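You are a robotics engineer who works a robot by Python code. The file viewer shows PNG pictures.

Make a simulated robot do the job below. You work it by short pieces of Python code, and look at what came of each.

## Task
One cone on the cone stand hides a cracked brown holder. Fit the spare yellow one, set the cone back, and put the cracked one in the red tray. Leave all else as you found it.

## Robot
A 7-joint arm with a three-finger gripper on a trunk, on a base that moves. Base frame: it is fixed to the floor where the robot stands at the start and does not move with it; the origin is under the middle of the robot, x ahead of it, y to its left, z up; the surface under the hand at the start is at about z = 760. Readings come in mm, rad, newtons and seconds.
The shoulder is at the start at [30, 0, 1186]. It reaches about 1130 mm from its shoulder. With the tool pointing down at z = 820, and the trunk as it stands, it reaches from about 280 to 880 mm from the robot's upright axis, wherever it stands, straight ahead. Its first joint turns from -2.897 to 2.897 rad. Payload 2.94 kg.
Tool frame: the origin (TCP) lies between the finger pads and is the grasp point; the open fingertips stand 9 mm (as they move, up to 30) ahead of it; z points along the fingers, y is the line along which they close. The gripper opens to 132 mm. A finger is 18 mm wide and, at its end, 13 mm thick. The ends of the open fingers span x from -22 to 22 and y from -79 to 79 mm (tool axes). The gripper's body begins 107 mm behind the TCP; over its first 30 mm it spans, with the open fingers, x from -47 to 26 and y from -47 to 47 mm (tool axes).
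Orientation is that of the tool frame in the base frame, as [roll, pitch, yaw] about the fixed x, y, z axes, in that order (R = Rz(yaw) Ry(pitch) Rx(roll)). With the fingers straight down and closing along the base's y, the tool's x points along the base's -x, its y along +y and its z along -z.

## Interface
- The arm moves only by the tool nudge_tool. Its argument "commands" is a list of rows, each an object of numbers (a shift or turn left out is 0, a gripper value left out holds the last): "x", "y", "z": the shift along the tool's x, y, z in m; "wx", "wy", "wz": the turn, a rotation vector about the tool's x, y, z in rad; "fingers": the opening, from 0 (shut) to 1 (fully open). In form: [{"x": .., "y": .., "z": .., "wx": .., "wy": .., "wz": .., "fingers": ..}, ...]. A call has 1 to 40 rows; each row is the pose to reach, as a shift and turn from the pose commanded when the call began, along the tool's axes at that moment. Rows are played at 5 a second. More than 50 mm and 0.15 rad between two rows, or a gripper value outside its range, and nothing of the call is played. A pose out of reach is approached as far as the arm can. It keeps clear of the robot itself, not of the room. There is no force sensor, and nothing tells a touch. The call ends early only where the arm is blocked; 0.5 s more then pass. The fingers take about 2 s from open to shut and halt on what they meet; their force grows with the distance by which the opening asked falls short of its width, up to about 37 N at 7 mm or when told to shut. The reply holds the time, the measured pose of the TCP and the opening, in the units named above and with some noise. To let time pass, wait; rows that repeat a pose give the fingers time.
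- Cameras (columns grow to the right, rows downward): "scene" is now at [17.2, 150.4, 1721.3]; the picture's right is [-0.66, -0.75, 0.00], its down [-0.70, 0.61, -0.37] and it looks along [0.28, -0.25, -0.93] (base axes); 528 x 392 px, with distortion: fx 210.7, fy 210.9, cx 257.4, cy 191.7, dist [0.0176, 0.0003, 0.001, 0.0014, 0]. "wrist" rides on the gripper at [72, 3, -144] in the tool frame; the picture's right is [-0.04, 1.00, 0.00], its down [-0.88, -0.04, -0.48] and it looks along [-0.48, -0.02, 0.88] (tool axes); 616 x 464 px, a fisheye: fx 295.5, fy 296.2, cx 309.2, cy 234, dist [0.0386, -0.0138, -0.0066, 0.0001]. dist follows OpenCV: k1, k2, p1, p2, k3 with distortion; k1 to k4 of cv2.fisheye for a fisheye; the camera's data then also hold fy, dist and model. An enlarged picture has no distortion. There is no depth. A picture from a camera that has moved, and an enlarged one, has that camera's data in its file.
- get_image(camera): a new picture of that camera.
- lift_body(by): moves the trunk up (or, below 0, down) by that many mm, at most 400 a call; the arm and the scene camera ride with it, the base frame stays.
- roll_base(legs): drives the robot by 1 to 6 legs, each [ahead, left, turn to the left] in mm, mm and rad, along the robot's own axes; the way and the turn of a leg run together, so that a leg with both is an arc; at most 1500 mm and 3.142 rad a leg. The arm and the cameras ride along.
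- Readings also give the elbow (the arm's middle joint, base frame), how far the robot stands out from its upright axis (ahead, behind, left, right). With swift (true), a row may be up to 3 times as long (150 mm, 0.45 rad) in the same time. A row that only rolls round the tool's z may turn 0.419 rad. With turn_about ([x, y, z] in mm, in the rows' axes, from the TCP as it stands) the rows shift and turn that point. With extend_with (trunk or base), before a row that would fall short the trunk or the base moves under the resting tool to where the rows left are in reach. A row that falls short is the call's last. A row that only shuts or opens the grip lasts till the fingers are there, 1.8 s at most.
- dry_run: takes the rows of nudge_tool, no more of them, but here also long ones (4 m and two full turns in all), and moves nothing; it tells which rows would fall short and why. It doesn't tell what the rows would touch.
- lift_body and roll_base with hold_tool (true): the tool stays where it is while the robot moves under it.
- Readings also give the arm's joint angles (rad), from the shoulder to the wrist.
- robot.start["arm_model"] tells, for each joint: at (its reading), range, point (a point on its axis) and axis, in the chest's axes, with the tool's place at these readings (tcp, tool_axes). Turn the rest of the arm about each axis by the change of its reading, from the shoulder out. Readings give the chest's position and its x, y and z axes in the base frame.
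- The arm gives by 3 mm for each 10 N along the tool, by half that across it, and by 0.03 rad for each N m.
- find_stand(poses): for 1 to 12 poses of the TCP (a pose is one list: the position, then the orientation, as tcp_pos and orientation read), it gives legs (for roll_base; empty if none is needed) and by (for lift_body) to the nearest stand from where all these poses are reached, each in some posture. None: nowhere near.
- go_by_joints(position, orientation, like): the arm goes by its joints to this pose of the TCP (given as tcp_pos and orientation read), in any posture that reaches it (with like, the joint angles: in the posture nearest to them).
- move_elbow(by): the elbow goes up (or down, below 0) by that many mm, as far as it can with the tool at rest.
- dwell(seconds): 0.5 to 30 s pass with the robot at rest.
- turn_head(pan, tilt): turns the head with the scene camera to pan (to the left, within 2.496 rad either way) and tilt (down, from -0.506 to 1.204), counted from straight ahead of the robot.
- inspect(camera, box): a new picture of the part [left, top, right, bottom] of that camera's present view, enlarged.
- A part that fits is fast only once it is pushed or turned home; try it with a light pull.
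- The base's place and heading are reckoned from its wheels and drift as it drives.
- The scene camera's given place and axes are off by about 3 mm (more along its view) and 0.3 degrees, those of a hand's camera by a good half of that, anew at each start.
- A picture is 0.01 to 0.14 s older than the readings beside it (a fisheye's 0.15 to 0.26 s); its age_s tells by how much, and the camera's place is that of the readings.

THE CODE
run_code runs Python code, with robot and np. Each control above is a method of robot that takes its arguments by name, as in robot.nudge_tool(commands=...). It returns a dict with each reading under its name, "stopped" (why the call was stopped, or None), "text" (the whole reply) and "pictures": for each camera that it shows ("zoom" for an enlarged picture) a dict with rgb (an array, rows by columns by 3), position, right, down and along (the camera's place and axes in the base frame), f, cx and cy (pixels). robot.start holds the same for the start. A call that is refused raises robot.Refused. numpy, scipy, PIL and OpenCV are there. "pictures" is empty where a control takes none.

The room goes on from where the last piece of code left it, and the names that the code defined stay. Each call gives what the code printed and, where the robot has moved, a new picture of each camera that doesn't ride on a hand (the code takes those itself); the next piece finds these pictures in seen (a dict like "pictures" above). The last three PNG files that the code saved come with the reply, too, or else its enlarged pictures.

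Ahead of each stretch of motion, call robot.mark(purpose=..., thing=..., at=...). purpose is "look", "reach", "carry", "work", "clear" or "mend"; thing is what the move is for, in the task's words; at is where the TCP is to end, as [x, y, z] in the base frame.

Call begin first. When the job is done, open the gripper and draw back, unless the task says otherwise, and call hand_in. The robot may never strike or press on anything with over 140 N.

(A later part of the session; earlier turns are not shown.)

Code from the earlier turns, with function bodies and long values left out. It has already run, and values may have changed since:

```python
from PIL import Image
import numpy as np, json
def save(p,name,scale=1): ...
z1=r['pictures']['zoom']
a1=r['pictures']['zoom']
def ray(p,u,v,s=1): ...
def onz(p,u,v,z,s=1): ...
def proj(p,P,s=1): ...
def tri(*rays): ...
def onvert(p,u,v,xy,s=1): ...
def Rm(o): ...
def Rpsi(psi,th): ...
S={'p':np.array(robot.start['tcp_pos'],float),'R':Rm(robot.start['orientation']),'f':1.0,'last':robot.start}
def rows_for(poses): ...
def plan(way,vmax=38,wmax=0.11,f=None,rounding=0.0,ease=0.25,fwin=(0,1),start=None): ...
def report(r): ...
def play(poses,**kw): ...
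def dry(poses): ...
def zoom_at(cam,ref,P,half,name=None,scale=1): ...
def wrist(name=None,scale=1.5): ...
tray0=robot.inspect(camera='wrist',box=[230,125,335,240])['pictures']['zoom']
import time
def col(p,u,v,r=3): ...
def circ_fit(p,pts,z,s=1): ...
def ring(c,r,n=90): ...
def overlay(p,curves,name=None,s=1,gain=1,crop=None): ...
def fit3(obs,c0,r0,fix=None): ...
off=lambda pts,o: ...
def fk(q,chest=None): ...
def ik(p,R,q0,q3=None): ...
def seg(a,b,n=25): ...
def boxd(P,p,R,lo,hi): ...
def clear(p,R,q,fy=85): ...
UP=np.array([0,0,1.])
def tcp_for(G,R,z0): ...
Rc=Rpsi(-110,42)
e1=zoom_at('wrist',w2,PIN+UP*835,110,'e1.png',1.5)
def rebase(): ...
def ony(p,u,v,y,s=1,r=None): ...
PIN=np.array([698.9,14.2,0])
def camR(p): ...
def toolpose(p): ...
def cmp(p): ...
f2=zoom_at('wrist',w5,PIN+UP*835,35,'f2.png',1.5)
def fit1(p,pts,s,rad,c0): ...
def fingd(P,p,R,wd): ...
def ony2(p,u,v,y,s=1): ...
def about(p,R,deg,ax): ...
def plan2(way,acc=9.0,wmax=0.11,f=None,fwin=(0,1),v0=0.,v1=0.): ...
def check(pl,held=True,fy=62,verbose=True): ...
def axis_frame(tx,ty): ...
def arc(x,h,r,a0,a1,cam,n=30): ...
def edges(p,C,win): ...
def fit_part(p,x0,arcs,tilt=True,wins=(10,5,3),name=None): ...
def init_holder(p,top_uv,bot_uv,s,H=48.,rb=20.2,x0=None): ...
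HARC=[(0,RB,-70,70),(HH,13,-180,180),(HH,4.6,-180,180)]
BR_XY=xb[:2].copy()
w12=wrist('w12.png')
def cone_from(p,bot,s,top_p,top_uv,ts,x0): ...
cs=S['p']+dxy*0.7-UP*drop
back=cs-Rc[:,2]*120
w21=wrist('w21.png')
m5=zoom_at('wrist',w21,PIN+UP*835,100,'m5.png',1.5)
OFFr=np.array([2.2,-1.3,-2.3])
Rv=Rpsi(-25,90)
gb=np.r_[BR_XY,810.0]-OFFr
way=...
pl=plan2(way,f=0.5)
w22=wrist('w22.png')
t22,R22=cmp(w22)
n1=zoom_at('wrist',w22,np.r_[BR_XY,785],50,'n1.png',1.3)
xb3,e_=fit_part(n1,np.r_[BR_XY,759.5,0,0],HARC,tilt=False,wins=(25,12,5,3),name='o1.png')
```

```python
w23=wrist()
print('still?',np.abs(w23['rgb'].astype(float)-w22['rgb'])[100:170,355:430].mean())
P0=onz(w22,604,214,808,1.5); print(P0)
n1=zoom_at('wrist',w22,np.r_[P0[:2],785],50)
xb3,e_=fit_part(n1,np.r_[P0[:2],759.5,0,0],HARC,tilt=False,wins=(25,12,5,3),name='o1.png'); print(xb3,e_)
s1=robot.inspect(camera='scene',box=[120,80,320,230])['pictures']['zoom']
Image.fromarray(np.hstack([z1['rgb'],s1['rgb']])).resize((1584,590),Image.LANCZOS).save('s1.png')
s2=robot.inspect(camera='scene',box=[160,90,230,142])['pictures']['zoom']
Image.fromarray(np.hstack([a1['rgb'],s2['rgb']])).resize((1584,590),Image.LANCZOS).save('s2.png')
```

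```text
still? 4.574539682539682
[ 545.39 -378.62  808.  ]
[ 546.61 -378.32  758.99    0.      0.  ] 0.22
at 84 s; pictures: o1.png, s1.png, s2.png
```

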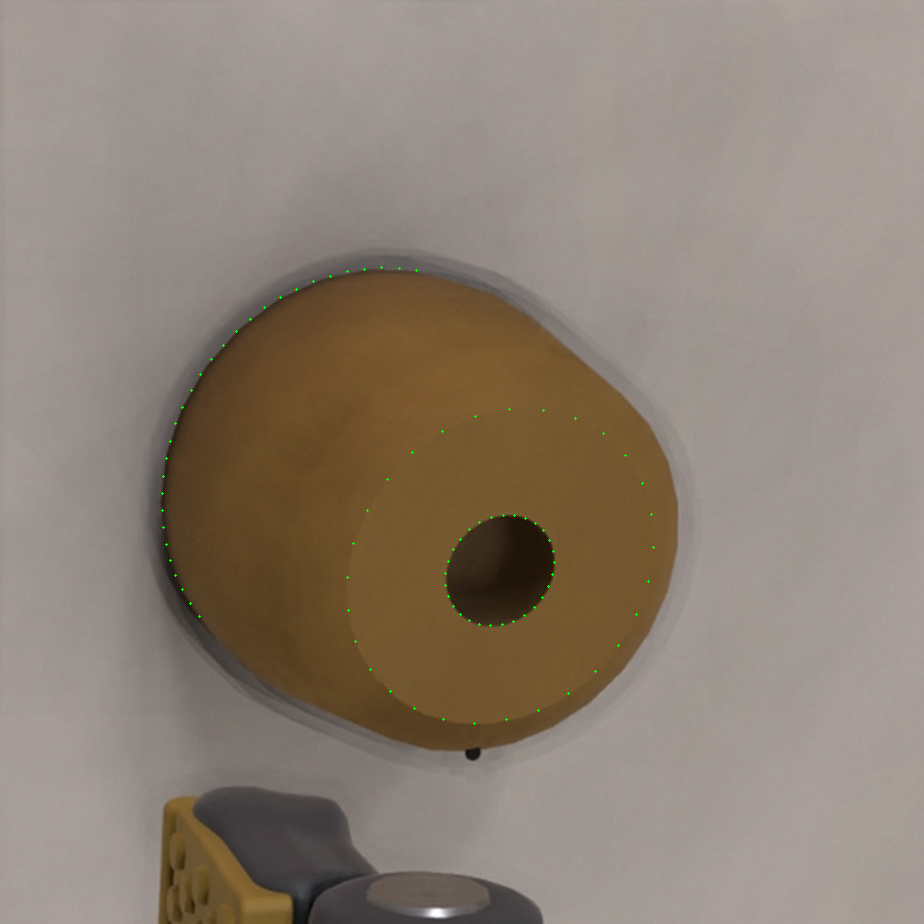

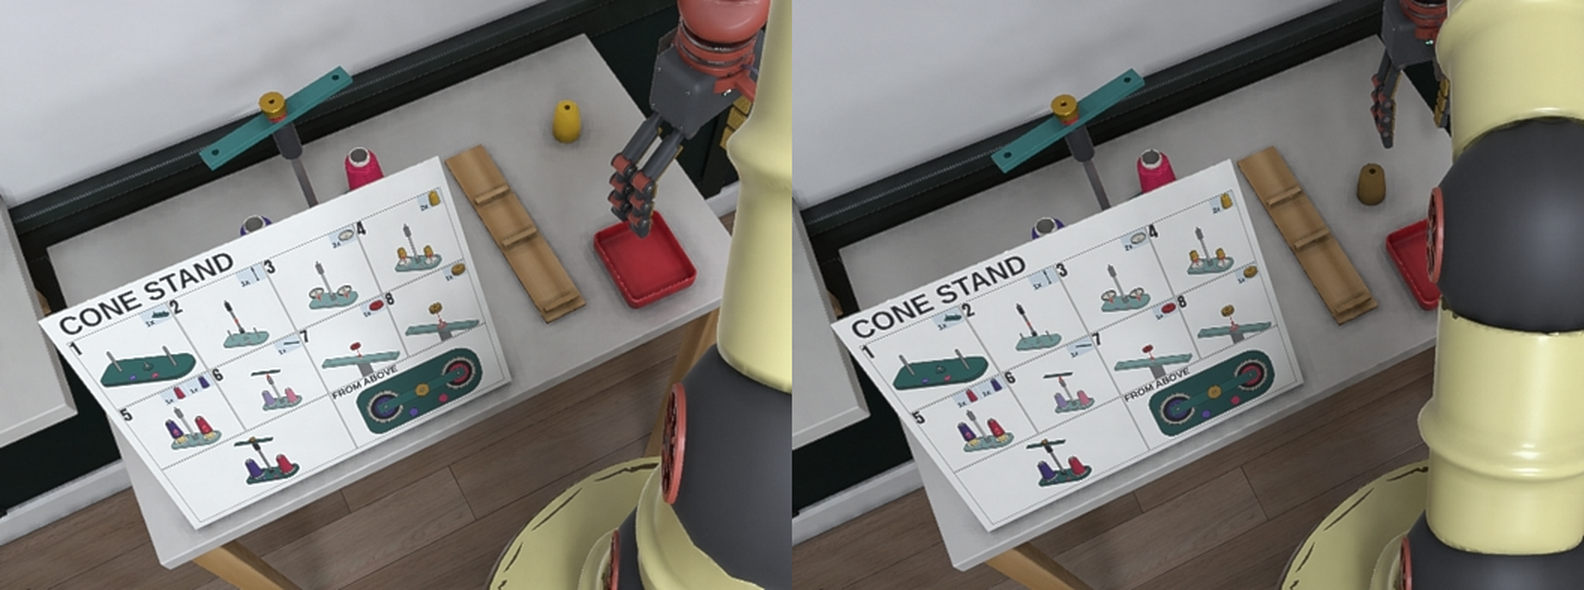

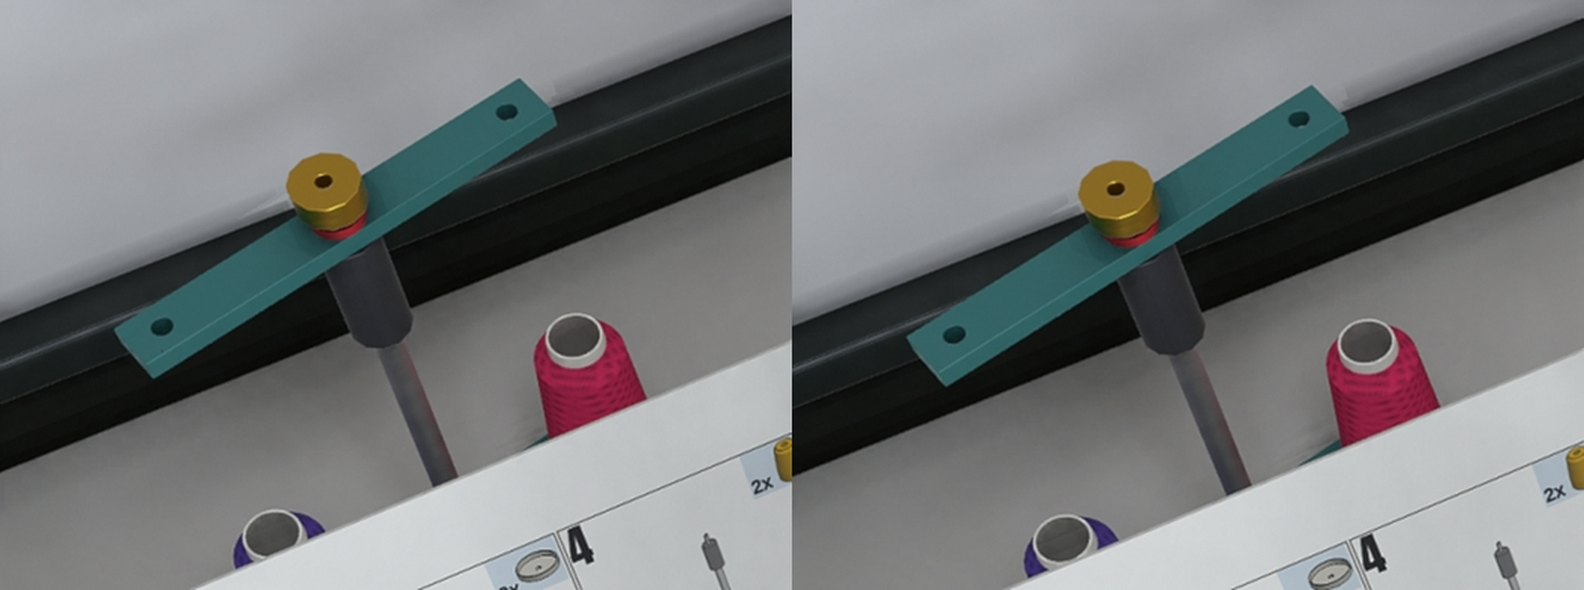

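```python
OFFr=t22-S['p']
gb=np.r_[xb3[:2],xb3[2]+51.5]-OFFr
pl=plan2([(np.r_[gb[:2],S['p'][2]+2],Rv,16,24),(gb,Rv,0,16)],acc=8)
BRP=np.vstack([ring([*xb3[:2],z],20.6-max(0,z-772)*0.11,16) for z in range(760,812,6)])
cl=[fingd(BRP,p+OFFr,R,66) for p,R,f in pl]; print(cl); assert min(cl)>6
robot.mark(purpose='reach',thing='cracked brown holder',at=gb.round(1).tolist())
r=play(pl+[(gb,Rv,0.235)]*3)
time.sleep(0.4)
w24=wrist('w24.png'); t24,R24=cmp(w24)
print('holder in tool',R24.T@(xb3[:3]-t24))
```

```text
[np.float64(25.1), np.float64(25.4), np.float64(25.8), np.float64(26.4), np.float64(25.0), np.float64(17.2), np.float64(15.3), np.float64(14.3), np.float64(13.8)]
stopped None | t 87.3 tcp [546.4, -378.1, 811.1] err [ 2.47 -1.28 -2.34] rot err(mrad) [ 0.66 -4.72 -0.26] width 36.4
  joints [0.635, 0.651, 0.606, 1.267, 0.009, 0.609, -0.208] elbow [320.5, -214.4, 1397.8] chest [6.4, -3.4, 1188.1]
cam-derived tcp [ 546.87 -377.96  811.19] minus cmd [ 2.94 -1.14 -2.25] rot [-0.44 -5.9  -0.6 ]
holder in tool [ 0.37 -0.54 52.2 ]
at 87 s; pictures: scene, w24.png
```

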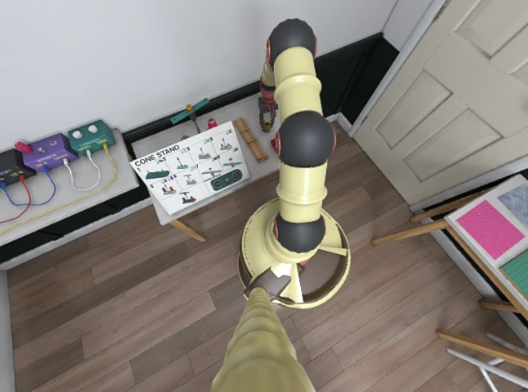

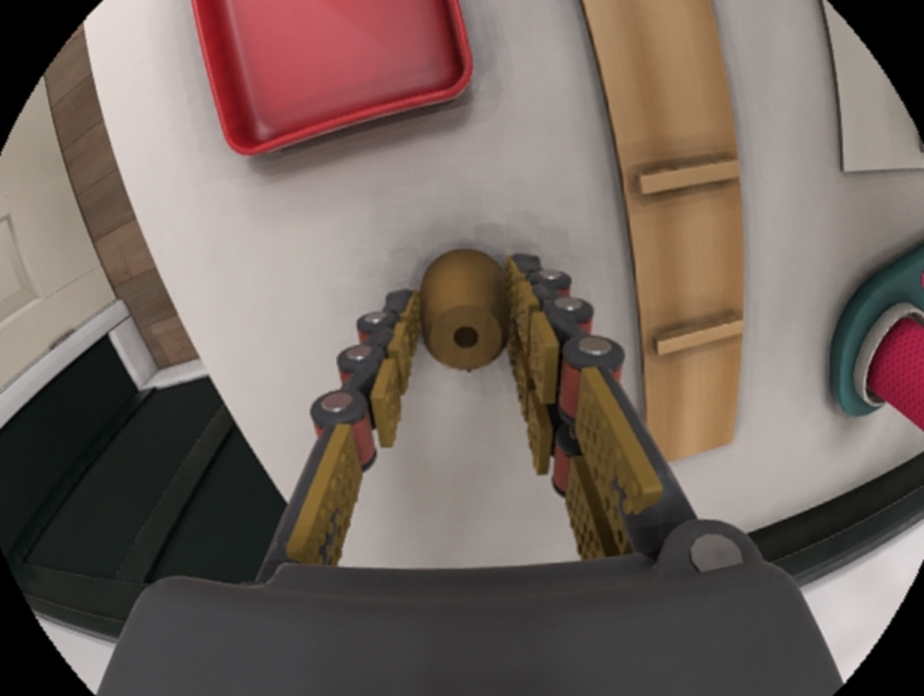

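```python
c_a,c_b=onz(w24,238,155,785,1.5),onz(w24,472,90,785,1.5); print('tray far corners',c_a,c_b)
assert np.linalg.norm(c_a[:2]-[448,-427])<12 and np.linalg.norm(c_b[:2]-[471,-335])<12
Rt=Rpsi(-18,90)
gt=np.r_[np.array([403,-367])-OFFr[:2],gb[2]+1.5]
pl=plan2([(gb+UP*58,Rv,30,24),(gt+UP*58,Rt,30,32),(gt+UP*5,Rt,0,16)],acc=8,v1=5)+[(gt+UP*1.5,Rt,None),(gt,Rt,None)]
for p,R,f in pl: print(p.round(0),end=' ')
check(pl,verbose=False,fy=50)
robot.mark(purpose='carry',thing='cracked brown holder',at=gt.round(1).tolist())
r=play(pl)
time.sleep(0.4)
w25=wrist('w25.png'); t25,R25=cmp(w25)
n2=robot.inspect(camera='wrist',box=[230,120,390,280])['pictures']['zoom']; save(n2,'n2.png',1.4)
```

```text
tray far corners [ 445.26 -425.47  785.  ] [ 471.74 -335.33  785.  ]
[ 544. -377.  817.] [ 544. -377.  827.] [ 544. -377.  844.] [ 535. -376.  865.] [ 508. -374.  872.] [ 478. -372.  872.] [ 449. -369.  872.] [ 420. -367.  872.] [ 403. -366.  858.] [ 400. -365.  842.] [ 400. -365.  828.] [ 400. -365.  820.] [ 400. -365.  816.] [ 400. -365.  815.] rows 14 min (forearm axis-sheet, hand-sheet, hand-bar, wrist-wall, held) [219 153 211 265 209]
stopped None | t 90.4 tcp [403.8, -369.7, 815.0] err [ 3.48 -4.2   0.06] rot err(mrad) [ 3.13 -5.22  0.58] width 36.4
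  joints [0.784, 0.417, 0.742, 1.553, 0.012, 0.426, -0.48] elbow [251.7, -220.3, 1443.3] chest [3.4, -2.6, 1187.1]
cam-derived tcp [ 403.02 -369.42  815.3 ] minus cmd [ 2.71 -3.92  0.36] rot [ 1.97 -3.68 -0.48]
at 90 s; pictures: scene, w25.png, n2.png
```

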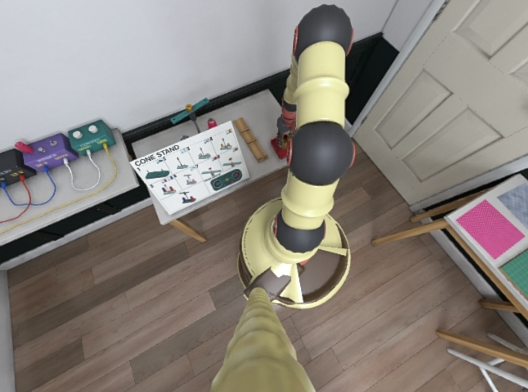

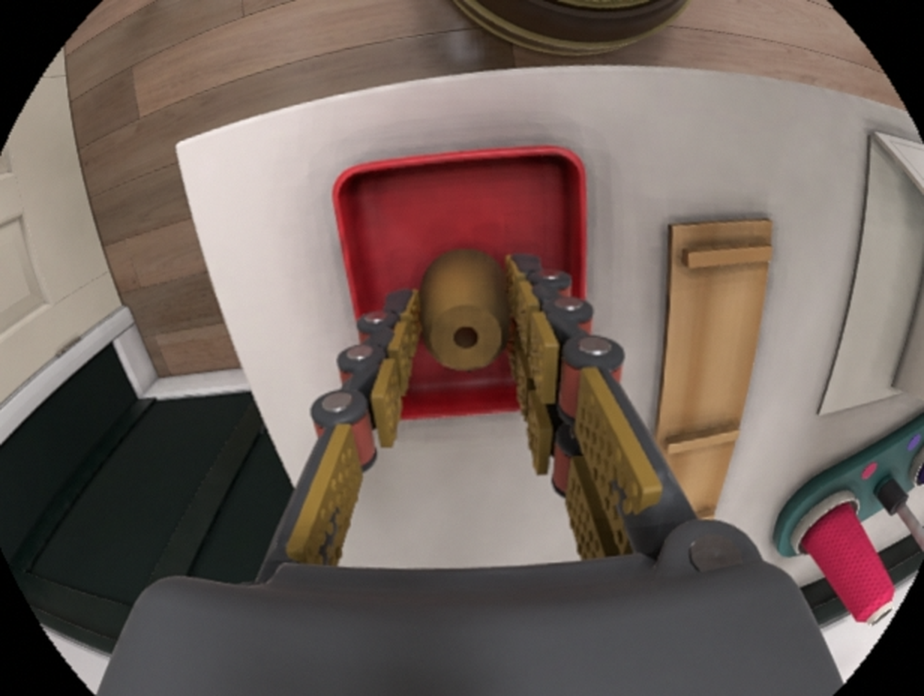

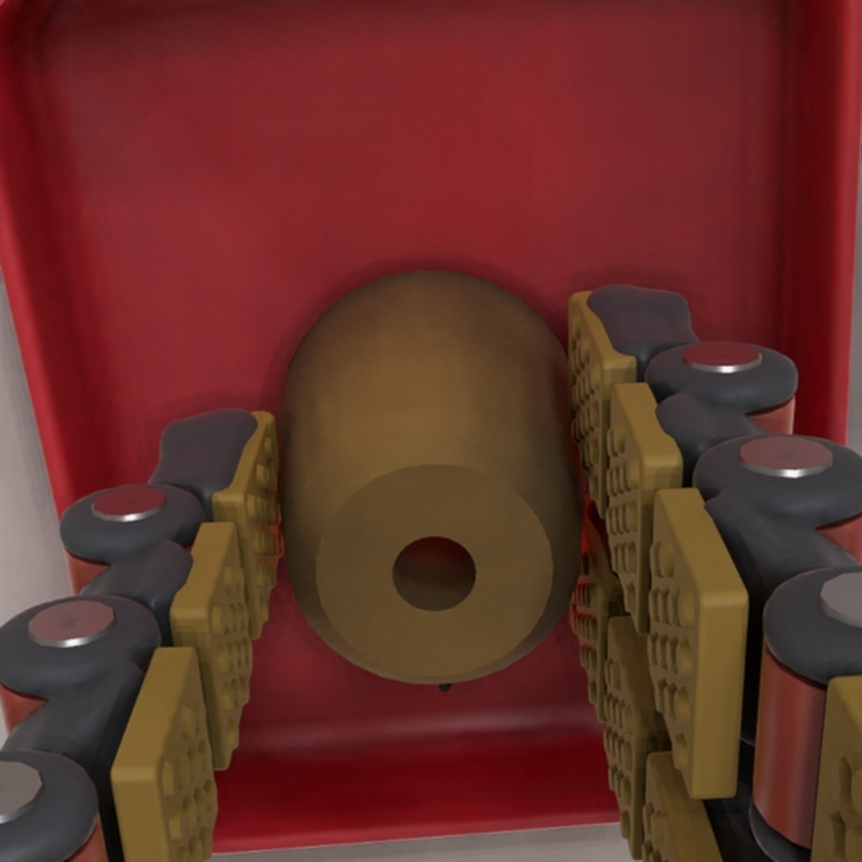

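```python
end=np.array([365,-350,1020.])
robot.mark(purpose='clear',thing='cracked brown holder',at=end.tolist())
r=play([(gt+UP*1.5,Rt,None),(gt+UP*1.5,Rt,0.40)])
pl=plan2([(gt+UP*90,Rt,35,30),(end,Rt,0,36)],f=1.0,fwin=(0.12,0.95)); check(pl,verbose=False,fy=90)
r=play(pl)
time.sleep(1.0)
w26=wrist('w26.png')
s1=robot.inspect(camera='scene',box=[120,80,320,230])['pictures']['zoom']
Image.fromarray(np.hstack([z1['rgb'],s1['rgb']])).resize((1584,590),Image.LANCZOS).save('s1.png')
n3=zoom_at('wrist',w26,[699,-65,810],75,'n3.png',1.4)
```

```text
stopped None | t 91.5 tcp [403.3, -368.8, 815.0] err [ 2.98 -3.3  -1.44] rot err(mrad) [ 3.44 -4.27  0.57] width 52.2
  joints [0.784, 0.417, 0.744, 1.555, 0.014, 0.424, -0.482] elbow [251.7, -220.3, 1443.3] chest [4.1, -3.0, 1187.9]
rows 10 min (forearm axis-sheet, hand-sheet, hand-bar, wrist-wall, held) [241 140 272 407 209]
stopped None | t 94.1 tcp [367.0, -355.1, 1019.1] err [ 2.  -5.1 -0.9] rot err(mrad) [ 2.19 -4.91  2.57] width 132.0
  joints [0.813, 0.04, 0.6, 1.761, 0.01, 0.733, -0.508] elbow [146.7, -127.6, 1567.5] chest [3.5, -0.0, 1187.2]
at 94 s; pictures: scene, w26.png, s1.png, n3.png
```

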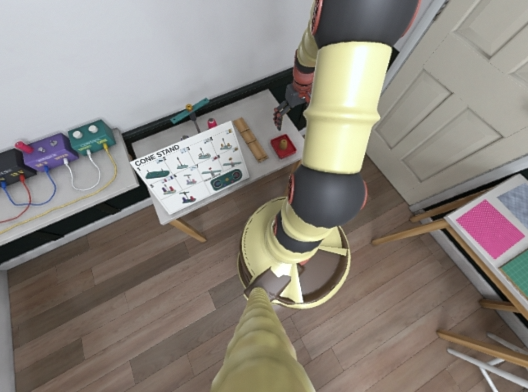

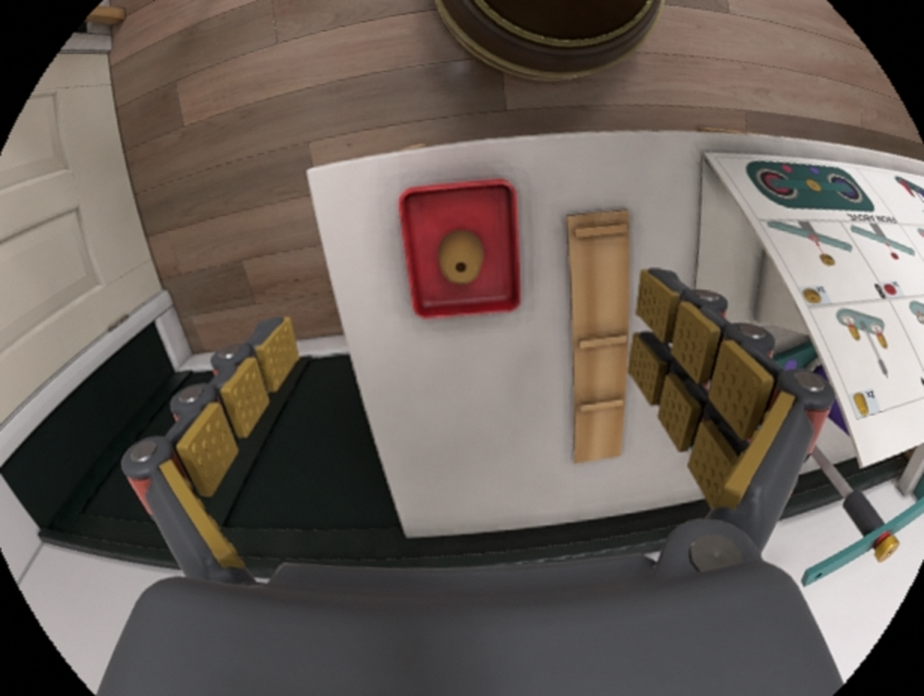

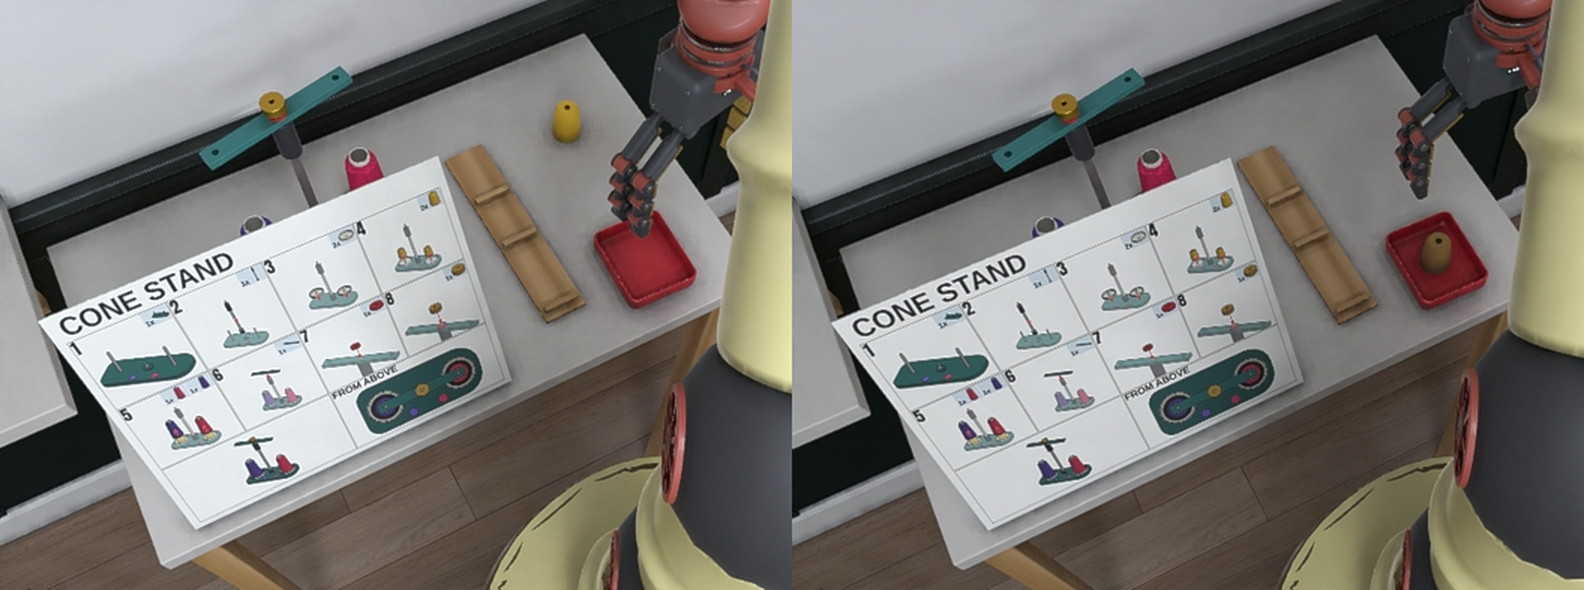

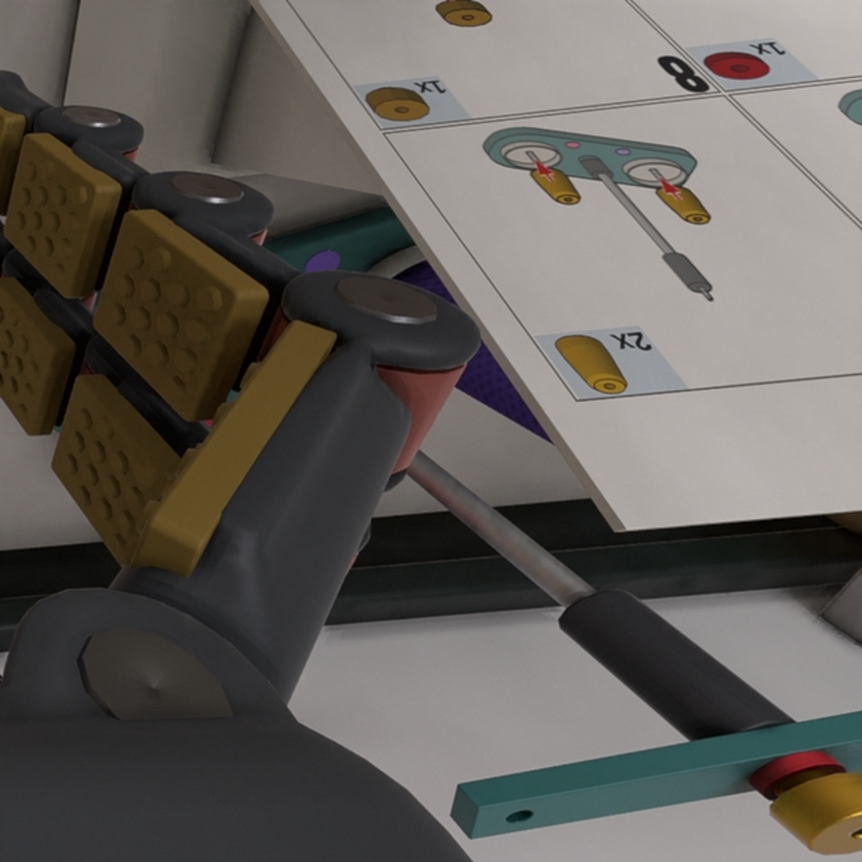

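Request:
hand_in()

```text
Handed in.
```

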